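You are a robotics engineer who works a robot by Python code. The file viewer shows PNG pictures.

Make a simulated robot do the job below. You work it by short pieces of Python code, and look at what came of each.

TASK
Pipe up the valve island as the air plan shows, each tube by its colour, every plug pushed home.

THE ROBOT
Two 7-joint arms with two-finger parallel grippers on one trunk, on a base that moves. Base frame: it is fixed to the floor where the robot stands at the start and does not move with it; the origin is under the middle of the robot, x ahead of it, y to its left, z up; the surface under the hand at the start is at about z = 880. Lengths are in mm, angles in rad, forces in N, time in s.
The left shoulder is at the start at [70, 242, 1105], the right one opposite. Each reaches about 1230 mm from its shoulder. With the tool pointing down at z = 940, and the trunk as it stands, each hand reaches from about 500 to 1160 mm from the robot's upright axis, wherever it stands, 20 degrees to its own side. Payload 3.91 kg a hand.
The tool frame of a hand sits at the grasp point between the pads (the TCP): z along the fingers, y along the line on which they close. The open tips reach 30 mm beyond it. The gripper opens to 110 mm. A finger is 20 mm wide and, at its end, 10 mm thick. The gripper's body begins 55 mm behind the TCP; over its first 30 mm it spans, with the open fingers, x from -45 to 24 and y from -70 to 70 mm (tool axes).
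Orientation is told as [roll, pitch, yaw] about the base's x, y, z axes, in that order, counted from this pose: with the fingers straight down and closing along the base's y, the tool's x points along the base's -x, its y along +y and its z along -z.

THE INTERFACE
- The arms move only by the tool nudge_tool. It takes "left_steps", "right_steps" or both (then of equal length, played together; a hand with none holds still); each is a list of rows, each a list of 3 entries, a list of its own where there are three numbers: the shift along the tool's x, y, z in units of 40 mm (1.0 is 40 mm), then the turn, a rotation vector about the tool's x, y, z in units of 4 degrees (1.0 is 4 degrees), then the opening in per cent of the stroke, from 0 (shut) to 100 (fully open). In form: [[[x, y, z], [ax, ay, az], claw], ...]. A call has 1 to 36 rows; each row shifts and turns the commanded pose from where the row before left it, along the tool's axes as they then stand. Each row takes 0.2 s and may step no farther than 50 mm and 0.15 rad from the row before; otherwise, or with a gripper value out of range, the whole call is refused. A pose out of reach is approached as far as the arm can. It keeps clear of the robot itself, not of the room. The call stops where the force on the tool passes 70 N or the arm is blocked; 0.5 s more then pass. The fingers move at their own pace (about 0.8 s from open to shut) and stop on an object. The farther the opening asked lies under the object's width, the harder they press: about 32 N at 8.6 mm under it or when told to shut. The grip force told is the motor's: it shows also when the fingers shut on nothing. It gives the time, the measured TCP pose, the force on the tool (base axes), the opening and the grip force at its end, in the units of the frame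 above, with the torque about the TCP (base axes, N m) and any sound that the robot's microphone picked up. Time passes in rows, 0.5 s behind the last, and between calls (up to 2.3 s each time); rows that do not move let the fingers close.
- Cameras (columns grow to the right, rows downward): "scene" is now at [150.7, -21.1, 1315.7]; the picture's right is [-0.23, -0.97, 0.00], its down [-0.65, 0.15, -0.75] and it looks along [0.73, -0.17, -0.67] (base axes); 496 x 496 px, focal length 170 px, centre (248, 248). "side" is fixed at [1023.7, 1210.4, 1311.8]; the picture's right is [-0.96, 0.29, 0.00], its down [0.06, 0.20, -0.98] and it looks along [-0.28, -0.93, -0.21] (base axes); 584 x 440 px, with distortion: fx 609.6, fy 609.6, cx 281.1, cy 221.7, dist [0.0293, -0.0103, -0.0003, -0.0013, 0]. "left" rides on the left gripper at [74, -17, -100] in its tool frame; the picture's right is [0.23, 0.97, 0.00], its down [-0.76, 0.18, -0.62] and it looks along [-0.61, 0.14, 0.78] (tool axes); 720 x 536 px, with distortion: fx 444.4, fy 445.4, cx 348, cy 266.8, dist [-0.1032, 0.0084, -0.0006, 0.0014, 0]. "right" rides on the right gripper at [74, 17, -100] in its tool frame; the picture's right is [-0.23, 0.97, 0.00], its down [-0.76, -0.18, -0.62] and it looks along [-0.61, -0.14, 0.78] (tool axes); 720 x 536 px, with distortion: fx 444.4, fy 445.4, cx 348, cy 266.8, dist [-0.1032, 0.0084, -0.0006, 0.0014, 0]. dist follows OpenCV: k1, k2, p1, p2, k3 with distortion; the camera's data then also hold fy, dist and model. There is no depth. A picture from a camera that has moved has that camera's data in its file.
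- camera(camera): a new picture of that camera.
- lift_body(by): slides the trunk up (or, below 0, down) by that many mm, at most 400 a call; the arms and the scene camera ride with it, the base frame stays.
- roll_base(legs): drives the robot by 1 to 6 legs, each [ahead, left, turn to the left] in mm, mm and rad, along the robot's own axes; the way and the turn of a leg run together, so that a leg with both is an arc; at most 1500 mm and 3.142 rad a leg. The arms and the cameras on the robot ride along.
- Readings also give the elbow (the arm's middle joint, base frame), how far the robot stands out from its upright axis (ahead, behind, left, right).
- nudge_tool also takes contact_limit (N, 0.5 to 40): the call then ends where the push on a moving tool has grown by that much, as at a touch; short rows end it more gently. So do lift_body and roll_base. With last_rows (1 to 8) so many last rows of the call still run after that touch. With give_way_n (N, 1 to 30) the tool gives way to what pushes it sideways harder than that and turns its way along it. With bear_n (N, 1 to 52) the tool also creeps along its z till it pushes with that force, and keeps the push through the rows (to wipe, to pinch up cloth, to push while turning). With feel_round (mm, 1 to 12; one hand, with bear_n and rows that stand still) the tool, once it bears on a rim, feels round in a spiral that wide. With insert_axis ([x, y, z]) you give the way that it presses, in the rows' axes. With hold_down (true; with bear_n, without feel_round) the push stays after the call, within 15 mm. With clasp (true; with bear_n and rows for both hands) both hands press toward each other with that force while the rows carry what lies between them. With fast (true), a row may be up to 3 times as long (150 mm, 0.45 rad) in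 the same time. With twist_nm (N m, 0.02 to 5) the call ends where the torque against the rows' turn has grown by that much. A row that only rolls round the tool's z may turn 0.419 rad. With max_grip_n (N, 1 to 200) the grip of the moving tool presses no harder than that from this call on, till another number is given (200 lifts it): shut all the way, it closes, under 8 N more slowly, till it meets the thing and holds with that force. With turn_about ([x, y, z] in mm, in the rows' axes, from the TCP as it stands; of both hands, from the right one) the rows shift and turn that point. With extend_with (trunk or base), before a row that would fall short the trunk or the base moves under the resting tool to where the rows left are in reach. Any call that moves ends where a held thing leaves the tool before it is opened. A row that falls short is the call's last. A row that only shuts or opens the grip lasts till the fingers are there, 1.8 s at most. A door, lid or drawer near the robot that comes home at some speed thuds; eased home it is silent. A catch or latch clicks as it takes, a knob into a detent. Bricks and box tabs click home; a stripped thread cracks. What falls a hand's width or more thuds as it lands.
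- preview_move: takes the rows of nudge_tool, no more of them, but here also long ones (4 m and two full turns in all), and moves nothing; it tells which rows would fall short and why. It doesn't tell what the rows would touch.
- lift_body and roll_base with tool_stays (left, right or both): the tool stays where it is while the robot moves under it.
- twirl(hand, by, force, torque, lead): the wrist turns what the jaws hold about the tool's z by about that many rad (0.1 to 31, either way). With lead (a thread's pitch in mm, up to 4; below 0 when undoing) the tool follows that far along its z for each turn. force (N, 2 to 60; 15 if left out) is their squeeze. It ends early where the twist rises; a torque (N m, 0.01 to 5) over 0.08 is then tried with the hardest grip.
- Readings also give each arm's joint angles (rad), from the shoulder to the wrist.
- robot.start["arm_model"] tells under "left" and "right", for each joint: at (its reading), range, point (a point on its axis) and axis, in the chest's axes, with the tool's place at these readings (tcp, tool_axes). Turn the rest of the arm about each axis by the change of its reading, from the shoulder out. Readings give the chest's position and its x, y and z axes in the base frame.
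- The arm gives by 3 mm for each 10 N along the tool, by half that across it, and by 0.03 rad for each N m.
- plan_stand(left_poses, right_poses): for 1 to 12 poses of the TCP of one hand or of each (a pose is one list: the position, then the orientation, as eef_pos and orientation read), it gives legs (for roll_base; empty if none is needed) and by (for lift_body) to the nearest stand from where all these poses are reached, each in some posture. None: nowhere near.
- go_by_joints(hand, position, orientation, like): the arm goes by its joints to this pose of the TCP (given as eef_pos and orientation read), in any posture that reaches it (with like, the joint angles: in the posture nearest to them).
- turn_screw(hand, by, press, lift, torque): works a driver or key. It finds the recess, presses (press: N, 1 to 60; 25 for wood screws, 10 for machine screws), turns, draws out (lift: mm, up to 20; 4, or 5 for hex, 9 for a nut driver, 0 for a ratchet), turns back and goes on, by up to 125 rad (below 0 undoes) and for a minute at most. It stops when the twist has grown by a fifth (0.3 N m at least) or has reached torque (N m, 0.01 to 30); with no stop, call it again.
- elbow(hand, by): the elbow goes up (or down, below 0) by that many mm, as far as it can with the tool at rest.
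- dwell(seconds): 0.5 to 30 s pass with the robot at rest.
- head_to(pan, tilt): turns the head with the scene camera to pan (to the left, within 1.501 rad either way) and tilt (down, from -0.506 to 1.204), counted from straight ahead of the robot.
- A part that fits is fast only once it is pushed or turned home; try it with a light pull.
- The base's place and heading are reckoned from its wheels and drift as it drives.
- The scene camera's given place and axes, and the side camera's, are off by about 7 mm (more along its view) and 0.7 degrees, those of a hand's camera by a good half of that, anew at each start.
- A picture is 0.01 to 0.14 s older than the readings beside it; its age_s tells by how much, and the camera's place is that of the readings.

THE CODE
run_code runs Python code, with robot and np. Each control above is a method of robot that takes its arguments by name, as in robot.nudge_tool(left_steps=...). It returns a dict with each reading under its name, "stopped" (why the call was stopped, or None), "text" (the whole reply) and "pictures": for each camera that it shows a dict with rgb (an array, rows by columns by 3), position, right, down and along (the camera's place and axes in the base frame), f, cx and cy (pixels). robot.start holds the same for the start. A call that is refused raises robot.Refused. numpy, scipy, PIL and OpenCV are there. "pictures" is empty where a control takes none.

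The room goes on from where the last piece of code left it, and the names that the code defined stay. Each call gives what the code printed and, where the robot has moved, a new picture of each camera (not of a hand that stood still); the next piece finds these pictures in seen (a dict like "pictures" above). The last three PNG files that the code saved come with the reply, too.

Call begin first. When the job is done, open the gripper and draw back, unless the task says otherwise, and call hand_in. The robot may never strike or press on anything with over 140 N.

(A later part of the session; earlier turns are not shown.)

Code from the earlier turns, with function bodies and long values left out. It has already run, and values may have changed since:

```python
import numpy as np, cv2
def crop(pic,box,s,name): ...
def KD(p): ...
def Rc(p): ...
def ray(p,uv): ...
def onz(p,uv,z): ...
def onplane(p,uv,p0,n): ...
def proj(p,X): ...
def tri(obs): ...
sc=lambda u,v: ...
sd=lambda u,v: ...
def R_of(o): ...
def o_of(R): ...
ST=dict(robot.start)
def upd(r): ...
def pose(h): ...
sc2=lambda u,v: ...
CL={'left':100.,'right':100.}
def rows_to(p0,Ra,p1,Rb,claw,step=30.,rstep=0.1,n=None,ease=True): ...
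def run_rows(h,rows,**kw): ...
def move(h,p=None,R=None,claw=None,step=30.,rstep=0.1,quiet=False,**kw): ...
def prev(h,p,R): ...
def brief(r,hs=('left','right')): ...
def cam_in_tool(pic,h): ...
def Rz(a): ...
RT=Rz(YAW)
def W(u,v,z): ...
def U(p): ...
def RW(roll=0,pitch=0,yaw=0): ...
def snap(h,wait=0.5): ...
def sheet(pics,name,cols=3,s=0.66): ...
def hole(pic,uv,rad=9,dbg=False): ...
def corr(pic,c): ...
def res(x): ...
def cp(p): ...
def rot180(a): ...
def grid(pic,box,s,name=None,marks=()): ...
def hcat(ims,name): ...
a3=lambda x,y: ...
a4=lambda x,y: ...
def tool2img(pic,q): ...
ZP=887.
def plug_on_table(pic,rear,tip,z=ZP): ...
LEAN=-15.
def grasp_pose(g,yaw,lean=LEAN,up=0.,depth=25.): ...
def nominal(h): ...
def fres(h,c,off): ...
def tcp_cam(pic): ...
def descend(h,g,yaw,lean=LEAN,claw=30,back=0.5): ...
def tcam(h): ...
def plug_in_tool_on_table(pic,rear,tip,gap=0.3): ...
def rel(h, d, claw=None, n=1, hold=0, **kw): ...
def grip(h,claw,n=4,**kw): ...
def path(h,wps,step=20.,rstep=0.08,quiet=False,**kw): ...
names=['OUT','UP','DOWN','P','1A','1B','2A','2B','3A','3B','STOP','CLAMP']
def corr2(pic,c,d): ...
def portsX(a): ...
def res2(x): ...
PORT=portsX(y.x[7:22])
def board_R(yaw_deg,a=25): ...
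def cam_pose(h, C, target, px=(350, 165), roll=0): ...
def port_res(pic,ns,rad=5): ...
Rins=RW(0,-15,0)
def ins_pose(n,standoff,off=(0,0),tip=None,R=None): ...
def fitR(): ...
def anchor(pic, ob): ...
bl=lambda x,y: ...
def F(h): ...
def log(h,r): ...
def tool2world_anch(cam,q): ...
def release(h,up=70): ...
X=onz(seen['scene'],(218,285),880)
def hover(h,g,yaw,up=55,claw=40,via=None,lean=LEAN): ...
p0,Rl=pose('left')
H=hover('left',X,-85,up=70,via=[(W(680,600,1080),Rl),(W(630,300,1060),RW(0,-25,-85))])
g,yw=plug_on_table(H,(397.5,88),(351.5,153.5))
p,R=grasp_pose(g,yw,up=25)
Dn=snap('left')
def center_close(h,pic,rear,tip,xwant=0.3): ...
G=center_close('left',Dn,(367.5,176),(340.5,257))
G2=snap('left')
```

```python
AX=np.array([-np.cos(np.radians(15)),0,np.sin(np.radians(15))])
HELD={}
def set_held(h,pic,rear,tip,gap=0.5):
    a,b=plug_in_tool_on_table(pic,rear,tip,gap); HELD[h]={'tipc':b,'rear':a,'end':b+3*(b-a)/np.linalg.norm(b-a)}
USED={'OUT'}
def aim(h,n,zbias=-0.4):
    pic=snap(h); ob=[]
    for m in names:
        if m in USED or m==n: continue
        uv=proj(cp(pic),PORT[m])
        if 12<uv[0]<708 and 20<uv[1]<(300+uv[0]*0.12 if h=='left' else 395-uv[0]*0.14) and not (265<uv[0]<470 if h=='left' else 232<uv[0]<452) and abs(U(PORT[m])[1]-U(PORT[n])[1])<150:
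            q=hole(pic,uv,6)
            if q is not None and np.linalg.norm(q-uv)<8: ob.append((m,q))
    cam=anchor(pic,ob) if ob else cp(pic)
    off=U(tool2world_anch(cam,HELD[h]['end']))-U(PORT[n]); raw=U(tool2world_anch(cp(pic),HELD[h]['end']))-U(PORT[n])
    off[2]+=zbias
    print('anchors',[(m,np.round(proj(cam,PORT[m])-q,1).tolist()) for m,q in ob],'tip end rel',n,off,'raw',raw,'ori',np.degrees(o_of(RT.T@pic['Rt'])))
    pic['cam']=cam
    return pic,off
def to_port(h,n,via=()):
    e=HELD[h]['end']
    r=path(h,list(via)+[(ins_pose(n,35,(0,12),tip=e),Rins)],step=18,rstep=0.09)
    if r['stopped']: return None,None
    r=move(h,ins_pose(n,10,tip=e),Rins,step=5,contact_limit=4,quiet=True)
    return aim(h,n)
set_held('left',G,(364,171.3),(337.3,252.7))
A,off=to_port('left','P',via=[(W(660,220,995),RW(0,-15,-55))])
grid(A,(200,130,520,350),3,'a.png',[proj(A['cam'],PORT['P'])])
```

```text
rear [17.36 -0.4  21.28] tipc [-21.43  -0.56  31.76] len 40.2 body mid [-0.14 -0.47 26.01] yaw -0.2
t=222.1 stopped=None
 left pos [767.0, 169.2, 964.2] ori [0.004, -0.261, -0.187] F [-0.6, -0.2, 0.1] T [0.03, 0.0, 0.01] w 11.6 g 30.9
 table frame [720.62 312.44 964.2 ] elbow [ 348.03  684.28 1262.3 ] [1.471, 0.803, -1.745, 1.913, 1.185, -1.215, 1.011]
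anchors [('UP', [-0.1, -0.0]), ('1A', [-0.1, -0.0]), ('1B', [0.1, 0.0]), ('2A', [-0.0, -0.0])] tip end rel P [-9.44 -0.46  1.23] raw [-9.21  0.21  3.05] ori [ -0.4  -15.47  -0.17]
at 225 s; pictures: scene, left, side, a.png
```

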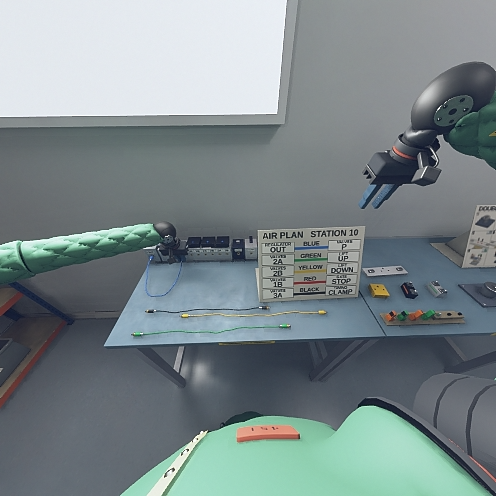

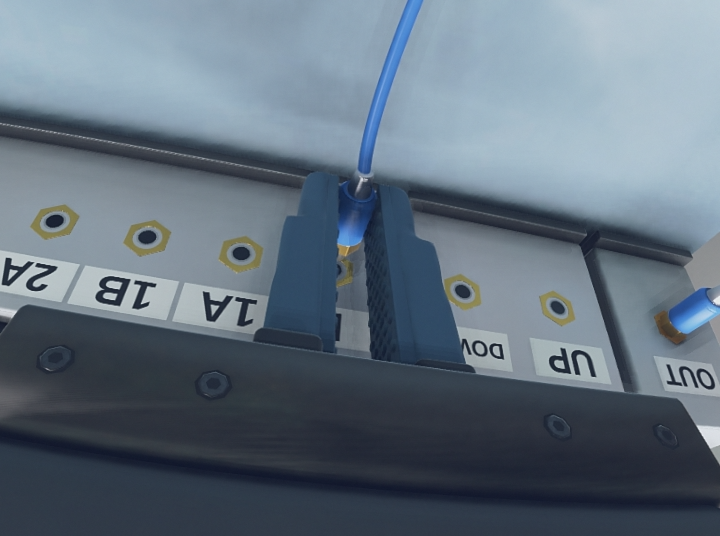

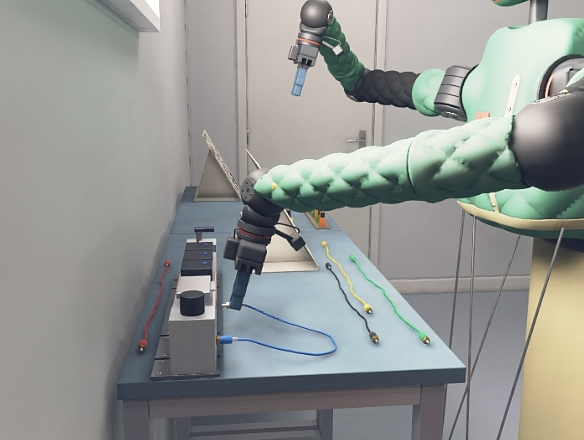

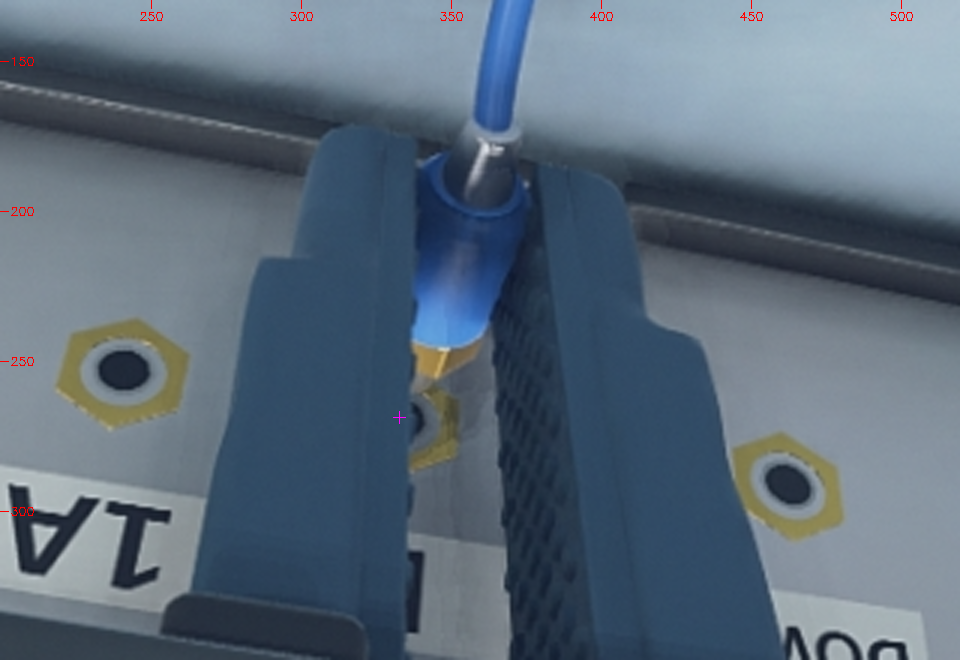

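```python
hcat([grid(G2,(325,155,395,275),7),grid(A,(325,155,395,275),7)],'a.png')
```

```text
at 225 s; pictures: a.png
```

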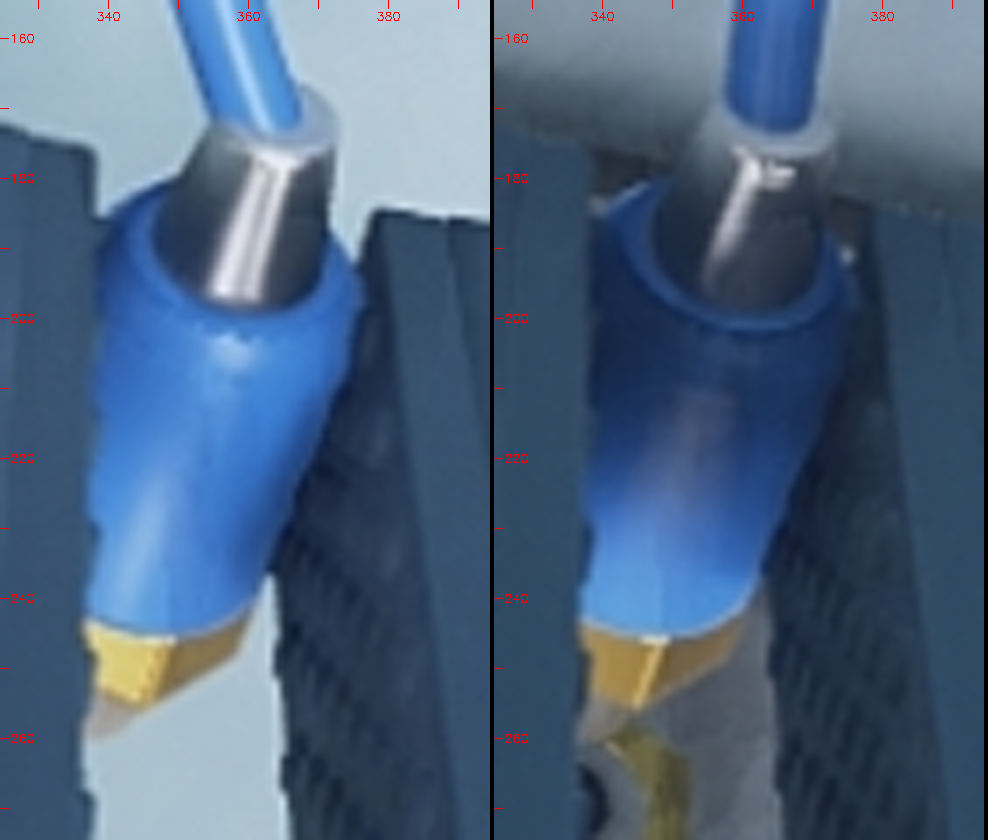

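```python
def insert(h,n,pic,off,fmax=22):
    u0=U(pic['tcp'])[0]; snapd=False; L=[]
    r=rel(h,[-off[0]-2,-off[1],-off[2]],n=4,hold=3,contact_limit=6)
    def note(r):
        d=U(pose(h)[0])[0]-u0+off[0]; f=F(h); hd=r.get('heard') or ('snap' if 'heard:' in r['text'] else '')
        L.append('d%.1f F(%.0f,%.0f,%.0f)%s'%(d,f[0],f[1],f[2],' '+str(hd) if hd else '')); return d,f,hd
    d,f,hd=note(r)
    for i in range(20):
        r=rel(h,[2,0,0],n=1,hold=3); d,f,hd=note(r); snapd|='snap' in str(hd)
        if r['stopped'] or (f[0]<-11 and d<2.0) or f[0]<-fmax or np.hypot(f[1],f[2])>14: break
    print(' | '.join(L)); L=[]
    ok=snapd and f[0]<-fmax+3
    if ok:
        for i in range(12):
            if f[0]>3: break
            r=rel(h,[-(3 if f[0]<-9 else 1.2),0,0],n=1,hold=3); d,f,hd=note(r)
        for i in range(5):
            r=rel(h,[1.2,0,0],n=1,hold=3); d,f,hd=note(r)
            if f[0]<-2: break
        print('pull:',' | '.join(L)); USED.add(n)
    print('OK' if ok else 'NOT OK',U(pose(h)[0]),ST[h+'_gripper_width'])
    return ok
ok=insert('left','P',A,off)
if ok:
    release('left'); Z=snap('left'); grid(Z,(280,60,440,220),4,'a.png')
```

```text
d-2.3 F(0,-0,-0) | d0.1 F(-1,-1,0) | d-0.4 F(-2,-2,-1) | d2.3 F(-3,-1,-2) | d2.6 F(-6,-1,-1) | d5.1 F(-9,-2,-1) | d7.7 F(-9,-3,-1) | d8.6 F(-9,-1,-1) snap | d9.1 F(-12,-0,-1) | d9.4 F(-19,0,0) | d9.4 F(-25,1,3)
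pull: d9.3 F(-16,1,2) | d9.1 F(-9,-0,1) | d8.8 F(1,-1,0) | d8.1 F(8,-2,-0) | d8.1 F(4,-2,0) | d8.3 F(-1,-1,1) | d8.4 F(-4,-1,1)
OK [763.39 314.13 953.6 ] 11.5
t=243.2 stopped=None
 left pos [809.0, 162.8, 953.8] ori [-0.006, -0.267, -0.194] F [0.0, 0.1, 0.7] T [0.01, -0.02, 0.01] w 25.4 g 0.1
at 247 s; pictures: scene, left, side, a.png
```

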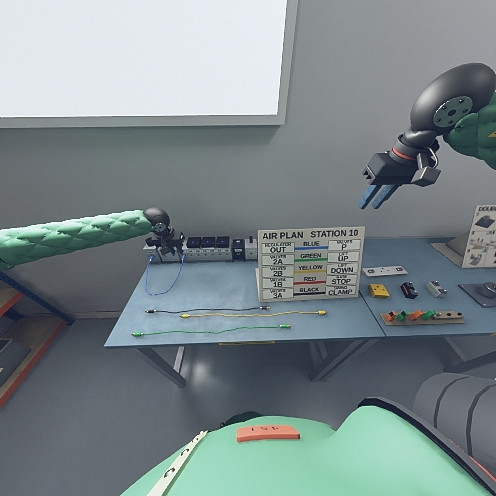

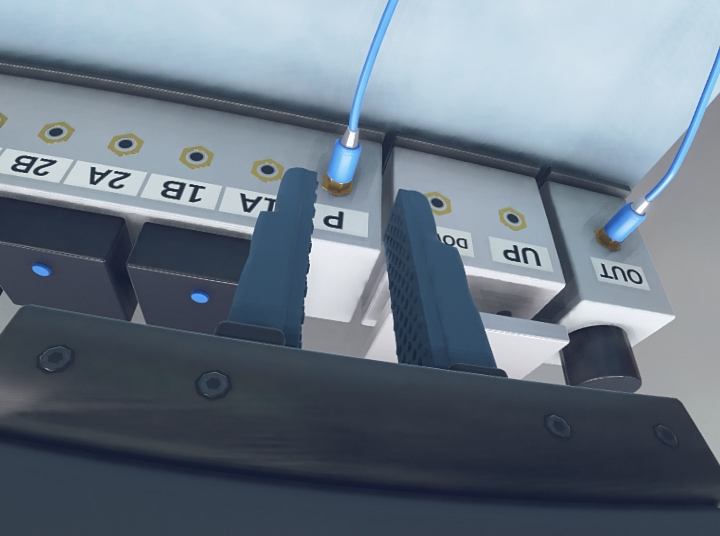

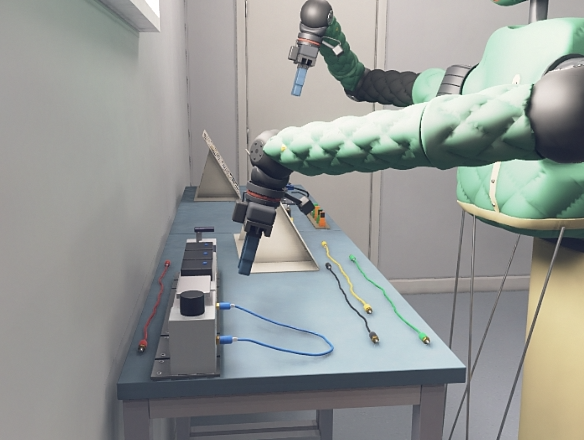

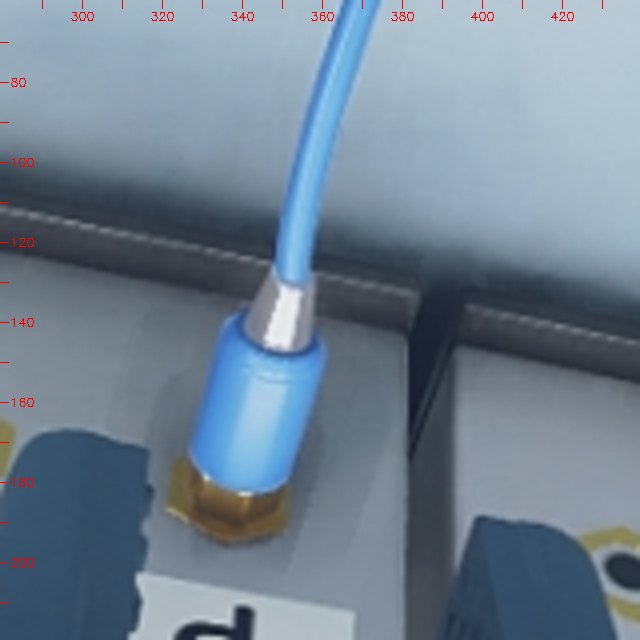

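```python
def insert(h,n,pic,off,fmax=22):
    u0=U(pic['tcp'])[0]; snapd=False; L=[]
    r=rel(h,[-off[0]-2,-off[1],-off[2]],n=4,hold=3,contact_limit=6)
    def note(r):
        d=U(pose(h)[0])[0]-u0+off[0]; f=F(h); hd=r.get('heard') or ''
        L.append('d%.1f F(%.0f,%.0f,%.0f)%s'%(d,f[0],f[1],f[2],' '+str(hd) if hd else '')); return d,f,hd
    d,f,hd=note(r)
    for i in range(20):
        r=rel(h,[2,0,0],n=1,hold=3); d,f,hd=note(r); snapd|='snap' in str(hd)
        if r['stopped'] or (f[0]<-11 and d<2.0) or f[0]<-fmax or np.hypot(f[1],f[2])>14: break
    print(' | '.join(L)); L.clear()
    ok=snapd and f[0]<-fmax+3
    if ok:
        for i in range(14):
            if f[0]>2.5: break
            r=rel(h,[-(3 if f[0]<-11 else 1.0),0,0],n=1,hold=3); d,f,hd=note(r)
        for i in range(8):
            r=rel(h,[2.5,0,0],n=1,hold=3); d,f,hd=note(r)
            if f[0]<-14: break
        r=rel(h,[(f[0]+4)*0.3,0,0],n=1,hold=3); d,f,hd=note(r)
        print('pull, re-seat:',' | '.join(L)); USED.add(n)
    print('OK' if ok else 'NOT OK',U(pose(h)[0]),ST[h+'_gripper_width'])
    return ok
CL['left']=0
path('left',[(W(680,200,1060),RW(0,-30,0)),(W(628,30,1035),RW(0,-45,0))],step=25)
r=move('left',W(628,-56,1035),step=4,contact_limit=6); print(U(pose('left')[0]))
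Pe=snap('left')
move('left',W(628,10,1040),quiet=True)
H=hover('left',W(512,385,ZP),90,up=45,via=[(W(580,250,1060),RW(0,-25,30))])
grid(H,(270,70,430,230),4,'a.png')
```

```text
t=249.9 stopped=None
 left pos [623.7, -90.7, 1034.9] ori [-0.001, -0.784, -0.192] F [-0.1, -0.2, -0.1] T [0.0, 0.0, 0.0] w 0.0 g 24.4
 table frame [ 629.55   29.97 1034.9 ] elbow [ 481.12  526.27 1238.8 ] [1.44, 0.415, -1.751, 2.218, 0.543, -1.538, 1.698]
t=256.0 stopped=None
 left pos [606.4, -175.0, 1032.7] ori [-0.004, -0.783, -0.19] F [-0.3, 1.0, -0.3] T [-0.01, 0.01, -0.01] w 0.0 g 24.7
[ 628.65  -56.08 1032.7 ]
t=262.4 stopped=None
 left pos [571.5, 260.9, 954.1] ori [-0.004, -0.268, 1.377] F [0.1, -0.1, -1.0] T [0.01, 0.0, -0.03] w 44.0 g 0.0
 table frame [511.22 365.15 954.1 ] elbow [ 237.12  734.95 1195.8 ] [1.201, 0.997, -1.534, 2.257, 1.105, -1.716, 2.642]
at 263 s; pictures: scene, left, side, a.png
```

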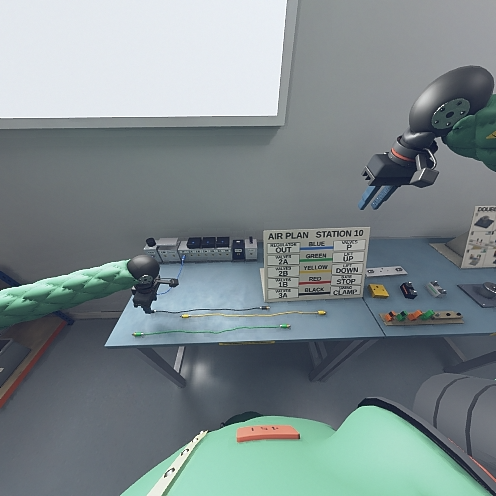

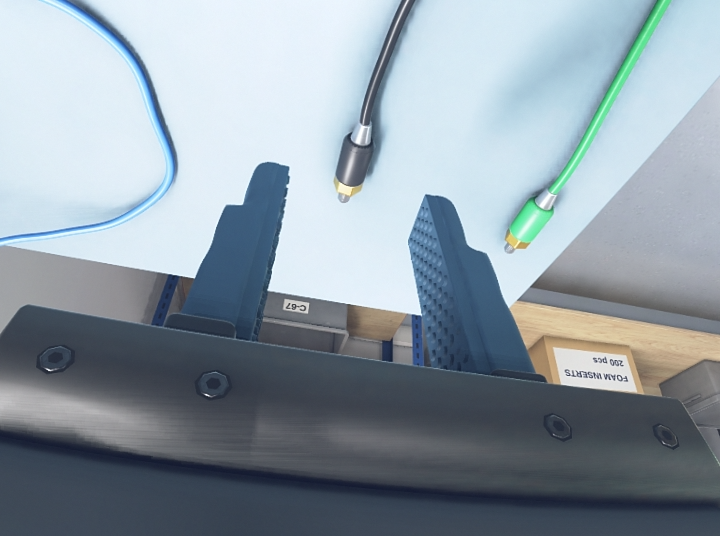

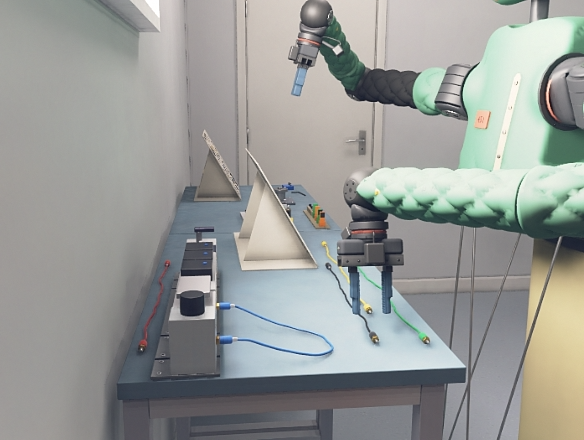

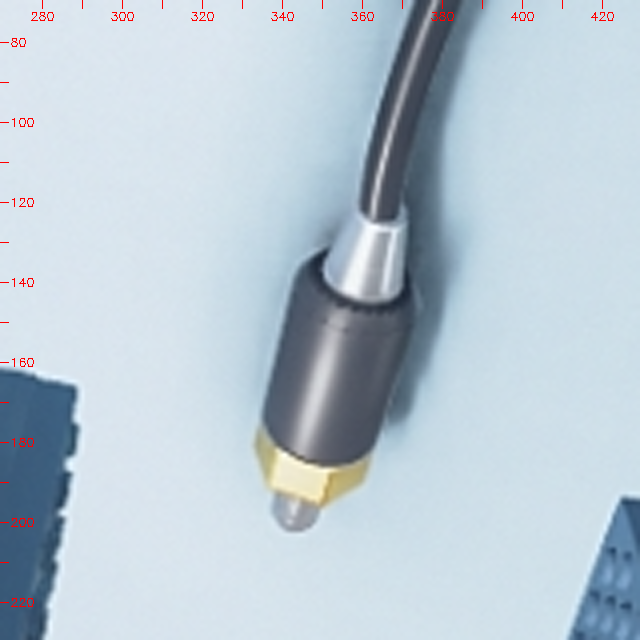

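```python
def pick(h,H,rear,tip,back=-0.3,claw=30,lift=45):
    g,yw=plug_on_table(H,rear,tip)
    p,R=grasp_pose(g,yw,up=25); move(h,p,R,claw=claw,quiet=True)
    descend(h,g,yw,back=back,claw=claw)
    z=pose(h)[0][2]
    if z>915.5: print('stopped high, not closing'); return None
    rel(h,[0,0,0.3]); grip(h,0,max_grip_n=10); grip(h,0,max_grip_n=200)
    G=snap(h)
    r=rel(h,[0,0,lift],n=5)
    HELD[h]={'end':np.array([-24.3,-0.5 if h=='left' else -0.3,32.4])}
    return G
def showheld(G,A,name='a.png'):
    box=(325,150,395,280) if G['h']=='left' else (310,135,385,265)
    hcat([grid(G,box,6),grid(A,box,6)],name)
G=pick('left',H,(365,122.5),(343.2,196.5))
if G is not None:
    A,off=to_port('left','3A',via=[(W(560,330,1040),RW(0,-15,65)),(W(660,200,1030),RW(0,-15,20))])
    showheld(G,A)
```

```text
plug body [510.   385.11 887.  ] yaw 89.8 len 40.4
t=268.0 stopped=stopped in row 15 (left hand): the force on the tool changed by as much as was asked; the commanded pose now lies on the row's line, as far along as the tool got
 left pos [573.9, 274.4, 911.7] ori [0.0, -0.259, 1.375] F [-0.5, -0.8, 0.5] T [0.01, 0.0, -0.02] w 32.4 g 0.0
want [509.98 378.69 912.11] at [511.   378.86 911.7 ]
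t=270.8 stopped=None
 left pos [574.1, 272.7, 911.4] ori [0.002, -0.261, 1.378] F [0.5, 0.0, -0.6] T [0.01, -0.01, 0.01] w 12.2 g 9.5
t=271.7 stopped=None
 left pos [574.1, 271.8, 911.4] ori [0.004, -0.263, 1.378] F [-0.3, -0.2, -0.4] T [-0.01, 0.02, 0.05] w 11.6 g 30.2
t=278.8 stopped=None
 left pos [732.2, -7.5, 964.8] ori [-0.005, -0.269, -0.195] F [-0.1, 0.1, 0.0] T [-0.01, 0.0, -0.01] w 11.6 g 29.5
 table frame [720.18 132.35 964.8 ] elbow [ 436.99  579.84 1193.2 ] [1.342, 0.538, -1.587, 1.901, 1.084, -1.4, 1.208]
anchors [('1A', [-0.0, 0.1]), ('1B', [0.1, -0.0]), ('2A', [-0.0, -0.0]), ('3B', [-0.5, -0.1]), ('STOP', [0.4, -0.0])] tip end rel 3A [-8.72 -0.83 -0.79] raw [-9.29  0.54  1.19] ori [  0.06 -14.95  -0.06]
at 282 s; pictures: scene, left, side, a.png
```

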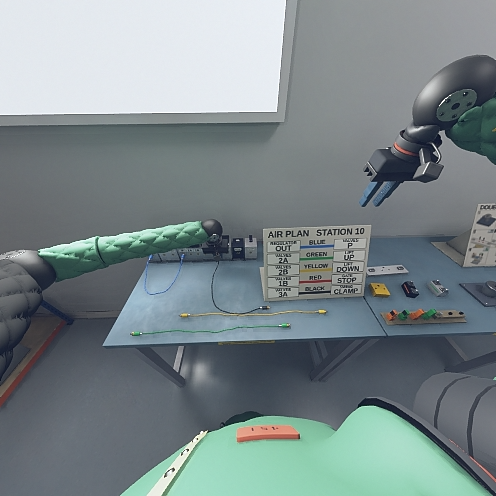

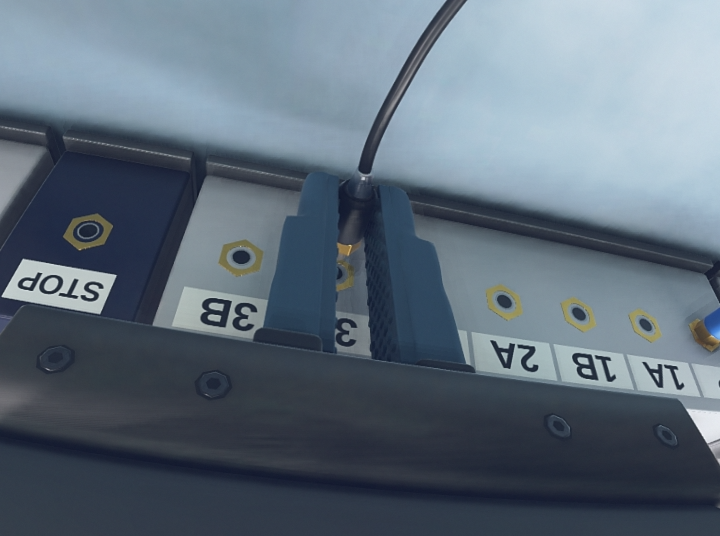

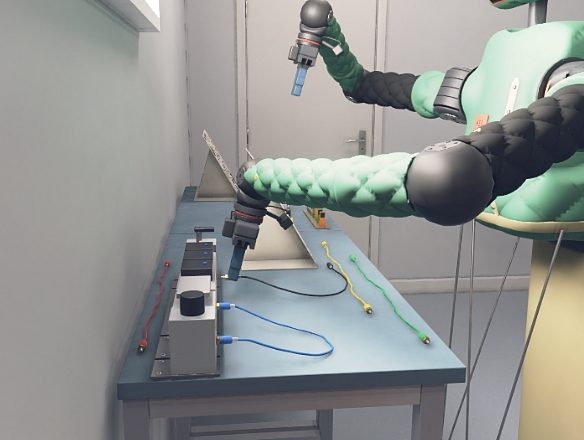

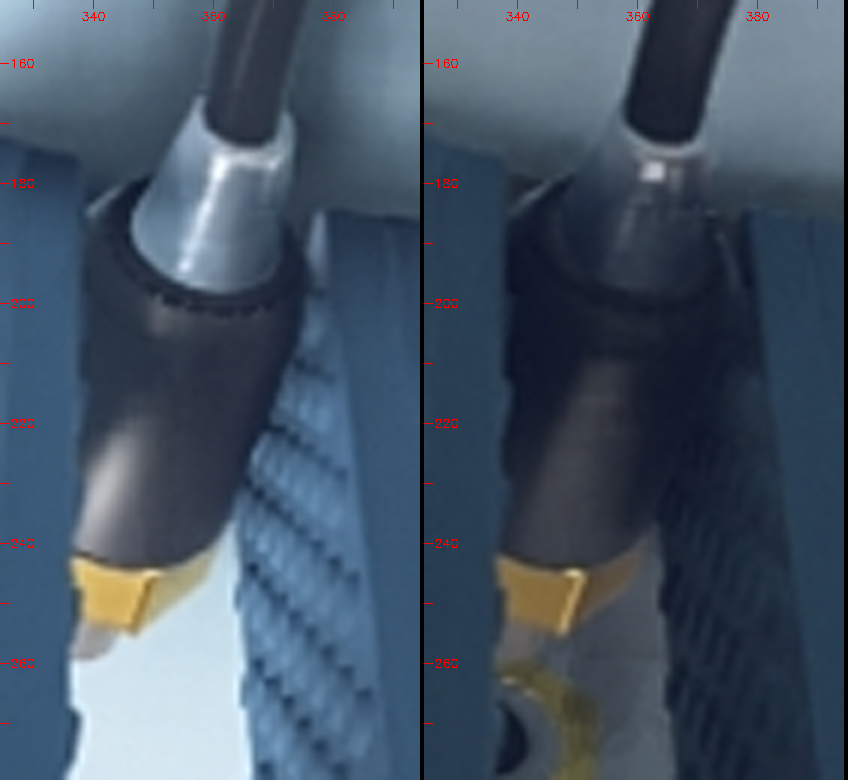

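```python
set_held('left',G,(365,170.5),(337.5,252))
A,off=aim('left','3A')
ok=insert('left','3A',A,off)
if ok:
    release('left'); Z=snap('left')
    H=hover('left',W(508,-72,ZP),-90,up=50,via=[(W(640,120,1040),RW(0,-15,-30)),(W(520,20,1000),RW(0,-15,-85))])
    hcat([grid(Z,(280,60,440,220),4),grid(H,(270,70,430,230),4)],'a.png')
```

```text
rear [17.73 -0.19 21.17] tipc [-21.04  -0.57  31.69] len 40.2 body mid [ 0.23 -0.36 25.91] yaw -0.6
anchors [('1A', [-0.0, 0.1]), ('1B', [0.1, -0.0]), ('2A', [-0.0, -0.0]), ('3B', [-0.4, -0.2]), ('STOP', [0.3, 0.1])] tip end rel 3A [-9.01 -0.99 -0.89] raw [-9.6   0.43  1.03] ori [  0.06 -14.95  -0.06]
d-1.6 F(0,0,-0) | d0.5 F(-0,1,-1) | d1.2 F(-2,-0,-1) | d3.1 F(-4,-1,-2) | d3.6 F(-6,0,-1) | d5.4 F(-10,1,-1) | d7.2 F(-9,-0,-1) | d9.3 F(-9,1,-1) snap | d9.8 F(-14,1,-1) | d9.4 F(-21,3,0) | d9.6 F(-28,3,0)
pull, re-seat: d9.4 F(-20,3,2) | d9.3 F(-13,2,1) | d9.0 F(-3,1,1) | d9.0 F(2,-1,-1) | d9.0 F(9,-2,-2) | d9.1 F(1,-2,0) | d9.3 F(-7,-1,-0) | d10.0 F(-16,-0,0) | d9.7 F(-6,0,2)
OK [765.55 133.73 953.9 ] 11.6
t=303.1 stopped=None
 left pos [776.6, -15.2, 953.1] ori [0.005, -0.258, -0.192] F [0.3, -0.1, 0.0] T [0.0, -0.01, 0.05] w 25.5 g 0.2
t=310.7 stopped=None
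 left pos [487.2, -151.7, 957.6] ori [0.004, -0.264, -1.76] F [-0.1, 0.1, -0.1] T [-0.03, -0.02, 0.0] w 43.5 g 0.1
 table frame [507.19 -55.95 957.6 ] elbow [ 486.78  499.76 1176.6 ] [1.335, 0.353, -1.686, 2.15, 1.25, -1.265, 0.059]
at 311 s; pictures: scene, left, side, a.png
```

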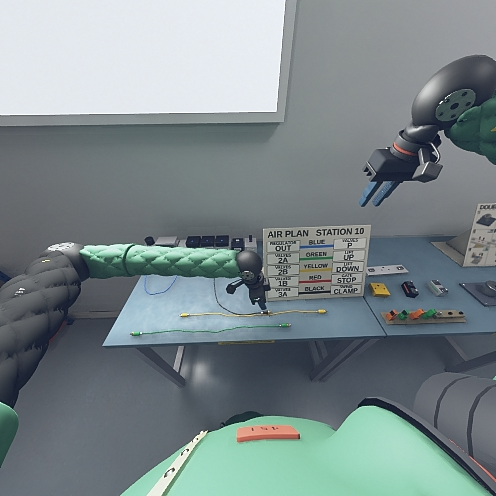

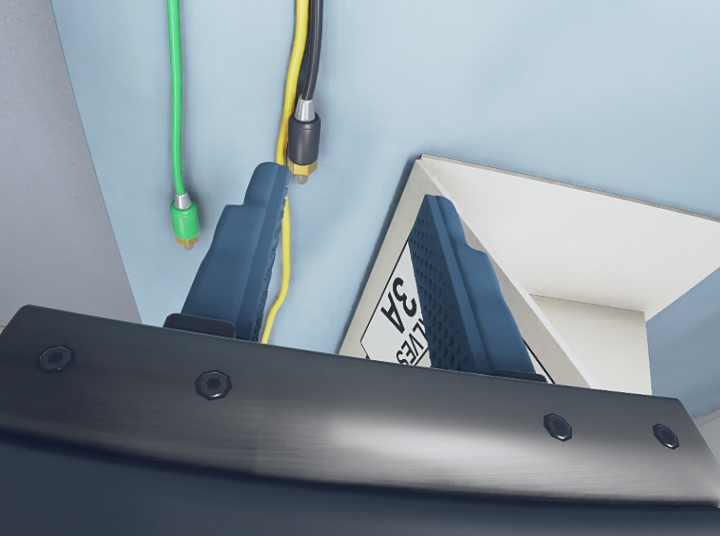

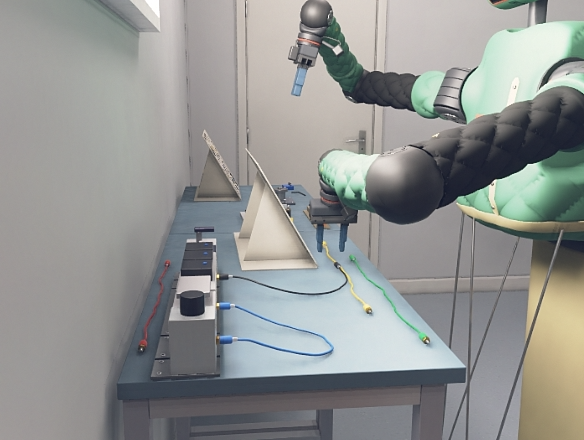

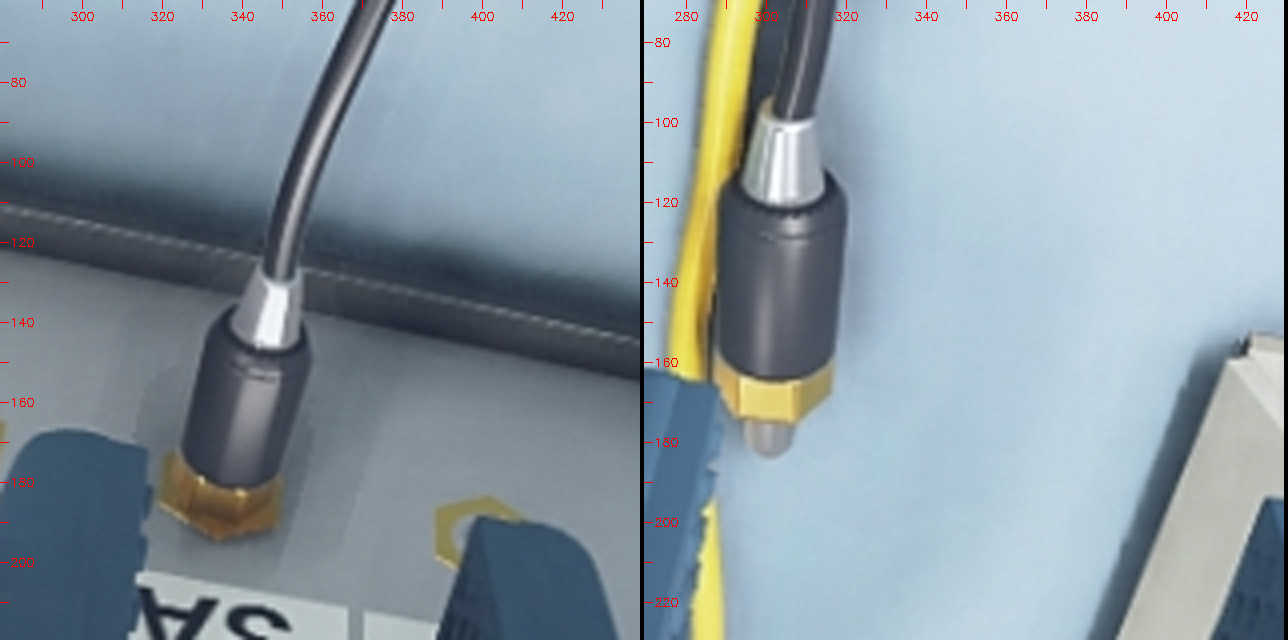

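```python
print('black free plug'); plug_on_table(H,(306,97),(300.5,178))
print('plan FL',U(onz(cp(H),(421,155),883)))
H=hover('left',W(478,245,ZP),88,up=45,via=[(W(520,40,1020),RW(0,-15,-60)),(W(500,200,1020),RW(0,-15,60))])
grid(H,(270,70,430,230),4,'a.png')
```

```text
black free plug
plug body [488.45 -72.65 887.  ] yaw -85.1 len 40.7
plan FL [538.69 -72.26 883.  ]
t=317.7 stopped=None
 left pos [511.4, 133.0, 954.5] ori [0.006, -0.262, 1.343] F [-0.4, -0.1, 0.2] T [-0.02, 0.02, 0.01] w 43.5 g 0.1
 table frame [476.63 228.14 954.5 ] elbow [ 343.82  659.83 1160.1 ] [1.223, 0.756, -1.587, 2.335, 1.154, -1.819, 2.918]
at 318 s; pictures: scene, left, side, a.png
```

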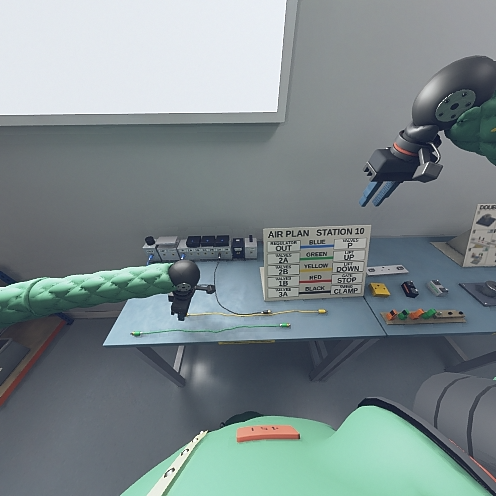

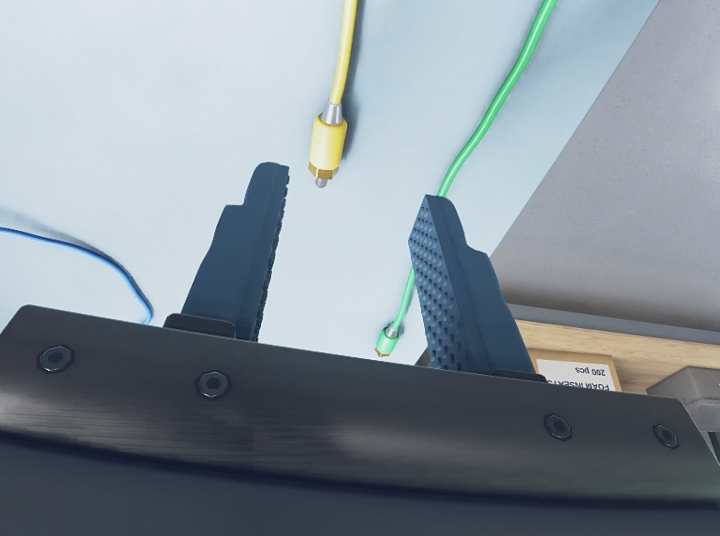

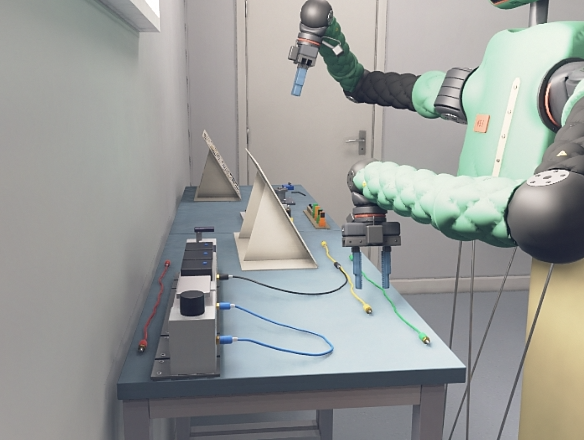

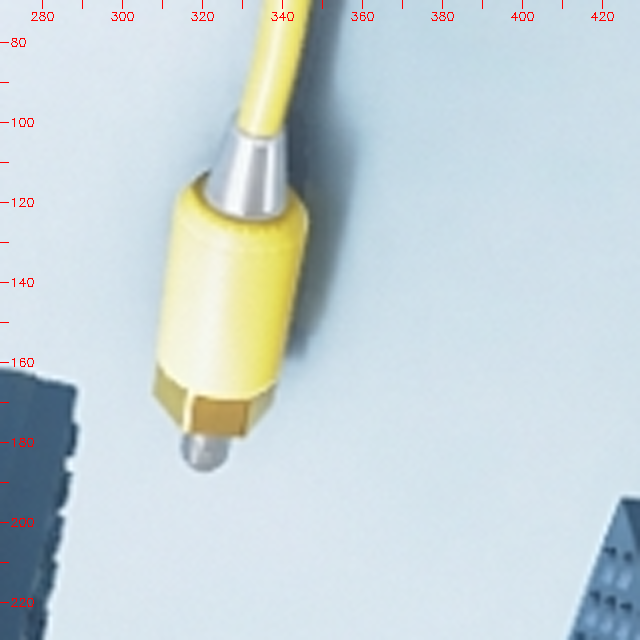

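```python
G=pick('left',H,(334.7,101),(320.3,181))
if G is not None:
    path('left',[(W(465,270,1080),RW(0,-15,75)),(W(470,330,1230),RW(0,-15,50)),(W(500,400,1330),RW(0,-15,30))],step=14)
```

```text
plug body [487.1  241.54 887.  ] yaw 90.0 len 40.1
t=323.9 stopped=stopped in row 16 (left hand): the force on the tool changed by as much as was asked; the commanded pose now lies on the row's line, as far along as the tool got
 left pos [522.5, 138.3, 910.3] ori [-0.002, -0.262, 1.378] F [0.1, 0.0, 0.8] T [0.01, 0.01, 0.0] w 32.5 g 0.1
want [487.1  235.11 912.11] at [486.51 235.46 910.3 ]
t=326.8 stopped=None
 left pos [523.4, 138.0, 912.0] ori [0.0, -0.261, 1.381] F [0.9, 0.1, 0.4] T [-0.04, -0.01, 0.0] w 12.3 g 9.3
t=328.0 stopped=None
 left pos [523.7, 137.8, 912.0] ori [0.001, -0.261, 1.381] F [-0.8, 0.1, 0.9] T [0.0, 0.0, 0.02] w 11.5 g 30.3
t=336.8 stopped=None
 left pos [566.5, 299.2, 1329.6] ori [-0.001, -0.264, 0.334] F [0.6, 1.3, -0.4] T [-0.01, 0.02, -0.01] w 11.5 g 30.4
 table frame [ 499.   401.8 1329.6] elbow [ 177.56  767.28 1357.3 ] [1.73, 1.14, -1.237, 2.306, 1.672, -1.857, 1.491]
at 337 s; pictures: scene, left, side
```

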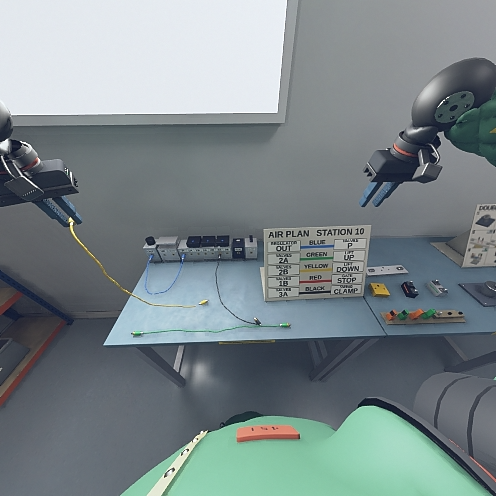

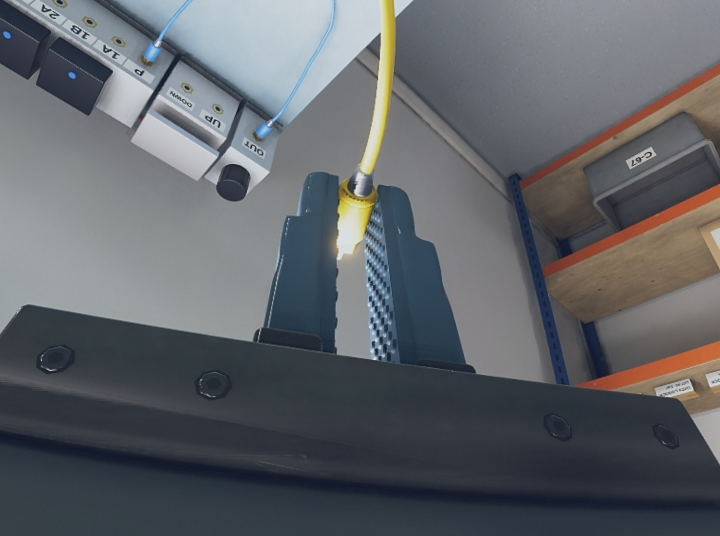

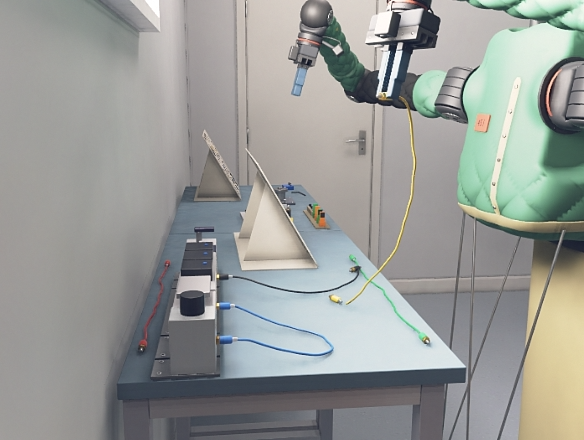

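```python
A,off=to_port('left','DOWN',via=[(W(600,430,1220),RW(0,-15,15)),(W(680,410,1070),RW(0,-15,0))])
showheld(G,A)
```

```text
t=343.4 stopped=None
 left pos [778.7, 222.2, 964.7] ori [-0.001, -0.268, -0.188] F [0.3, 0.3, 0.7] T [0.01, 0.01, 0.0] w 11.5 g 30.2
 table frame [722.  366.7 964.7] elbow [ 299.23  706.27 1203.1 ] [1.293, 0.883, -1.508, 1.897, 1.145, -1.3, 0.867]
anchors [('1A', [0.0, -0.1])] tip end rel DOWN [-10.99  -1.16  -0.77] raw [-9.92 -1.13  1.06] ori [  0.11 -14.9   -0.12]
at 346 s; pictures: scene, left, side, a.png
```

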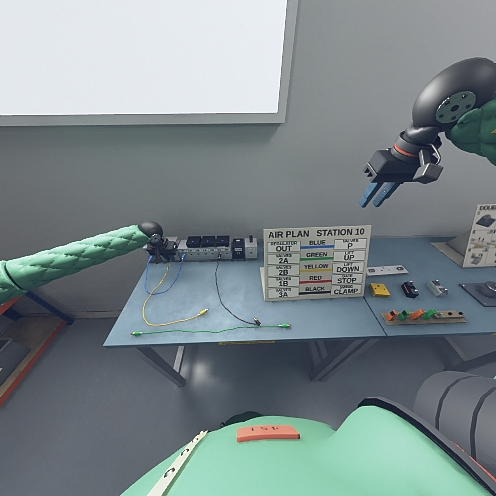

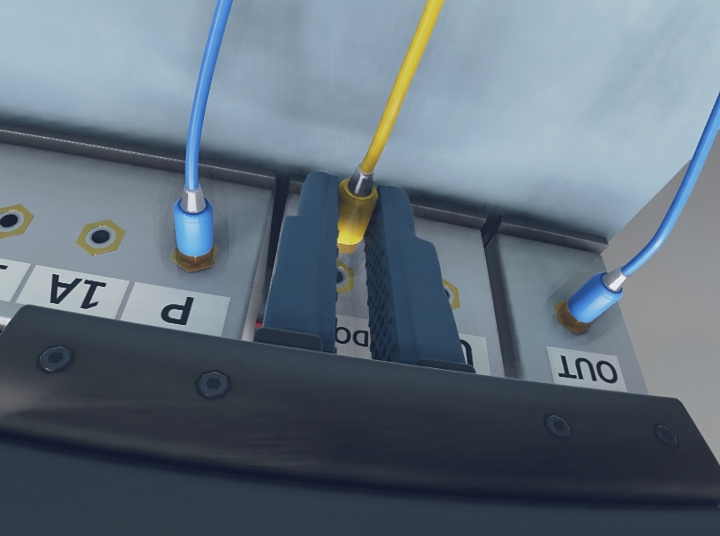

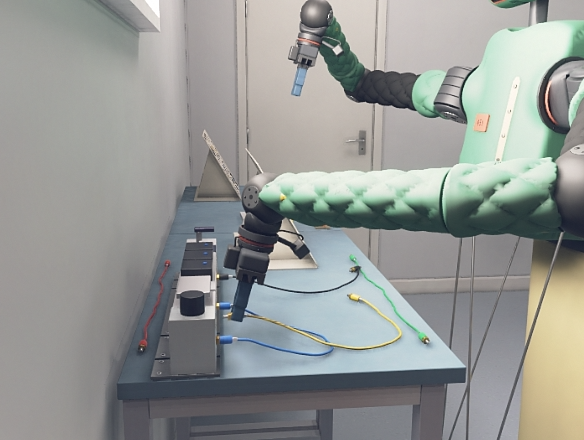

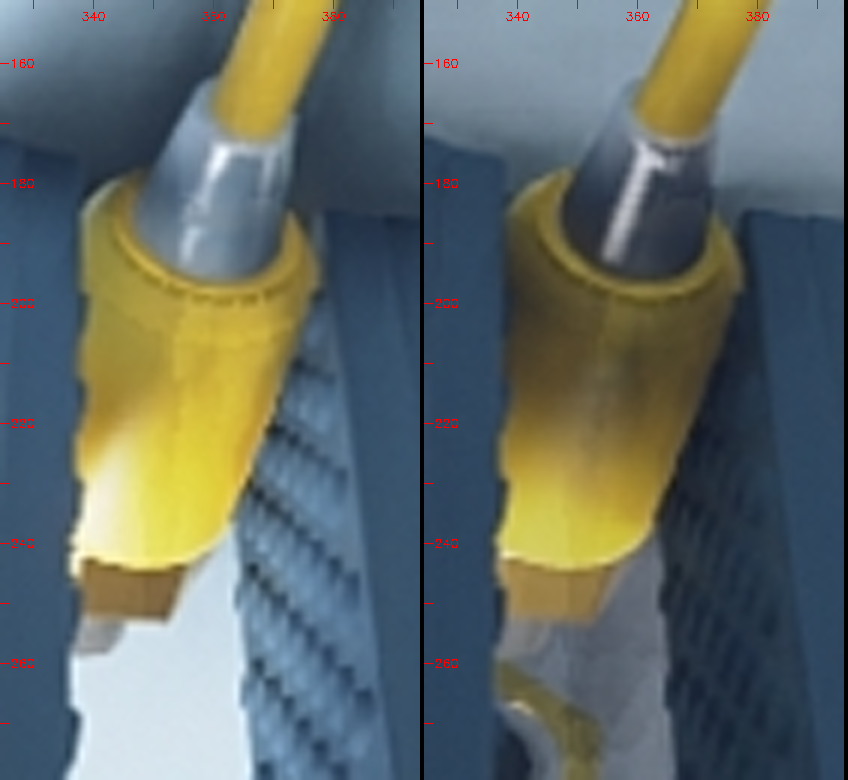

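```python
set_held('left',G,(366,168.5),(338.3,251))
A,off=aim('left','DOWN')
ok=insert('left','DOWN',A,off)
if ok:
    release('left'); Z=snap('left')
    Sx=snap('scene',0); X=onz(Sx,(203,312),880); X[2]=ZP; print(U(X))
    H=hover('left',X,-70,up=50,via=[(W(620,300,1040),RW(0,-15,-30))])
    hcat([grid(Z,(280,60,440,220),4),grid(H,(270,70,430,230),4)],'a.png')
```

```text
rear [18.5  -0.08 21.  ] tipc [-20.31  -0.42  31.37] len 40.2 body mid [ 0.99 -0.23 25.68] yaw -0.5
anchors [('1A', [0.0, -0.1])] tip end rel DOWN [-12.14  -1.13  -0.72] raw [-11.12  -1.1    1.04] ori [  0.11 -14.9   -0.12]
d0.2 F(0,-0,-0) | d0.4 F(-1,-1,0) | d2.1 F(-3,0,1) | d4.1 F(-5,-1,0) | d5.7 F(-7,-1,1) | d5.3 F(-11,-1,3) | d8.6 F(-9,-1,3) snap | d9.8 F(-10,-1,3) | d10.0 F(-16,-1,3) | d10.1 F(-22,1,4)
pull, re-seat: d10.0 F(-18,1,4) | d9.9 F(-10,-1,3) | d9.8 F(-6,-1,0) | d9.7 F(2,-2,-0) | d9.5 F(6,-1,2) | d9.8 F(-2,-2,1) | d9.9 F(-11,1,4) | d10.0 F(-19,1,4) | d9.8 F(-7,-0,4)
OK [765.2  366.64 953.4 ] 11.5
t=367.2 stopped=None
 left pos [821.4, 214.6, 952.7] ori [0.001, -0.256, -0.197] F [-0.3, -0.1, -0.4] T [-0.02, -0.02, 0.03] w 25.4 g 0.1
[489.44 172.35 887.  ]
t=373.7 stopped=None
 left pos [510.5, 97.7, 959.4] ori [0.007, -0.26, -1.414] F [-0.2, 0.4, 0.0] T [-0.01, -0.01, 0.02] w 43.7 g 0.0
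 table frame [482.48 193.31 959.4 ] elbow [ 288.36  708.23 1185.9 ] [1.251, 0.894, -1.611, 2.368, 1.192, -1.251, 0.079]
at 374 s; pictures: scene, left, side, a.png
```

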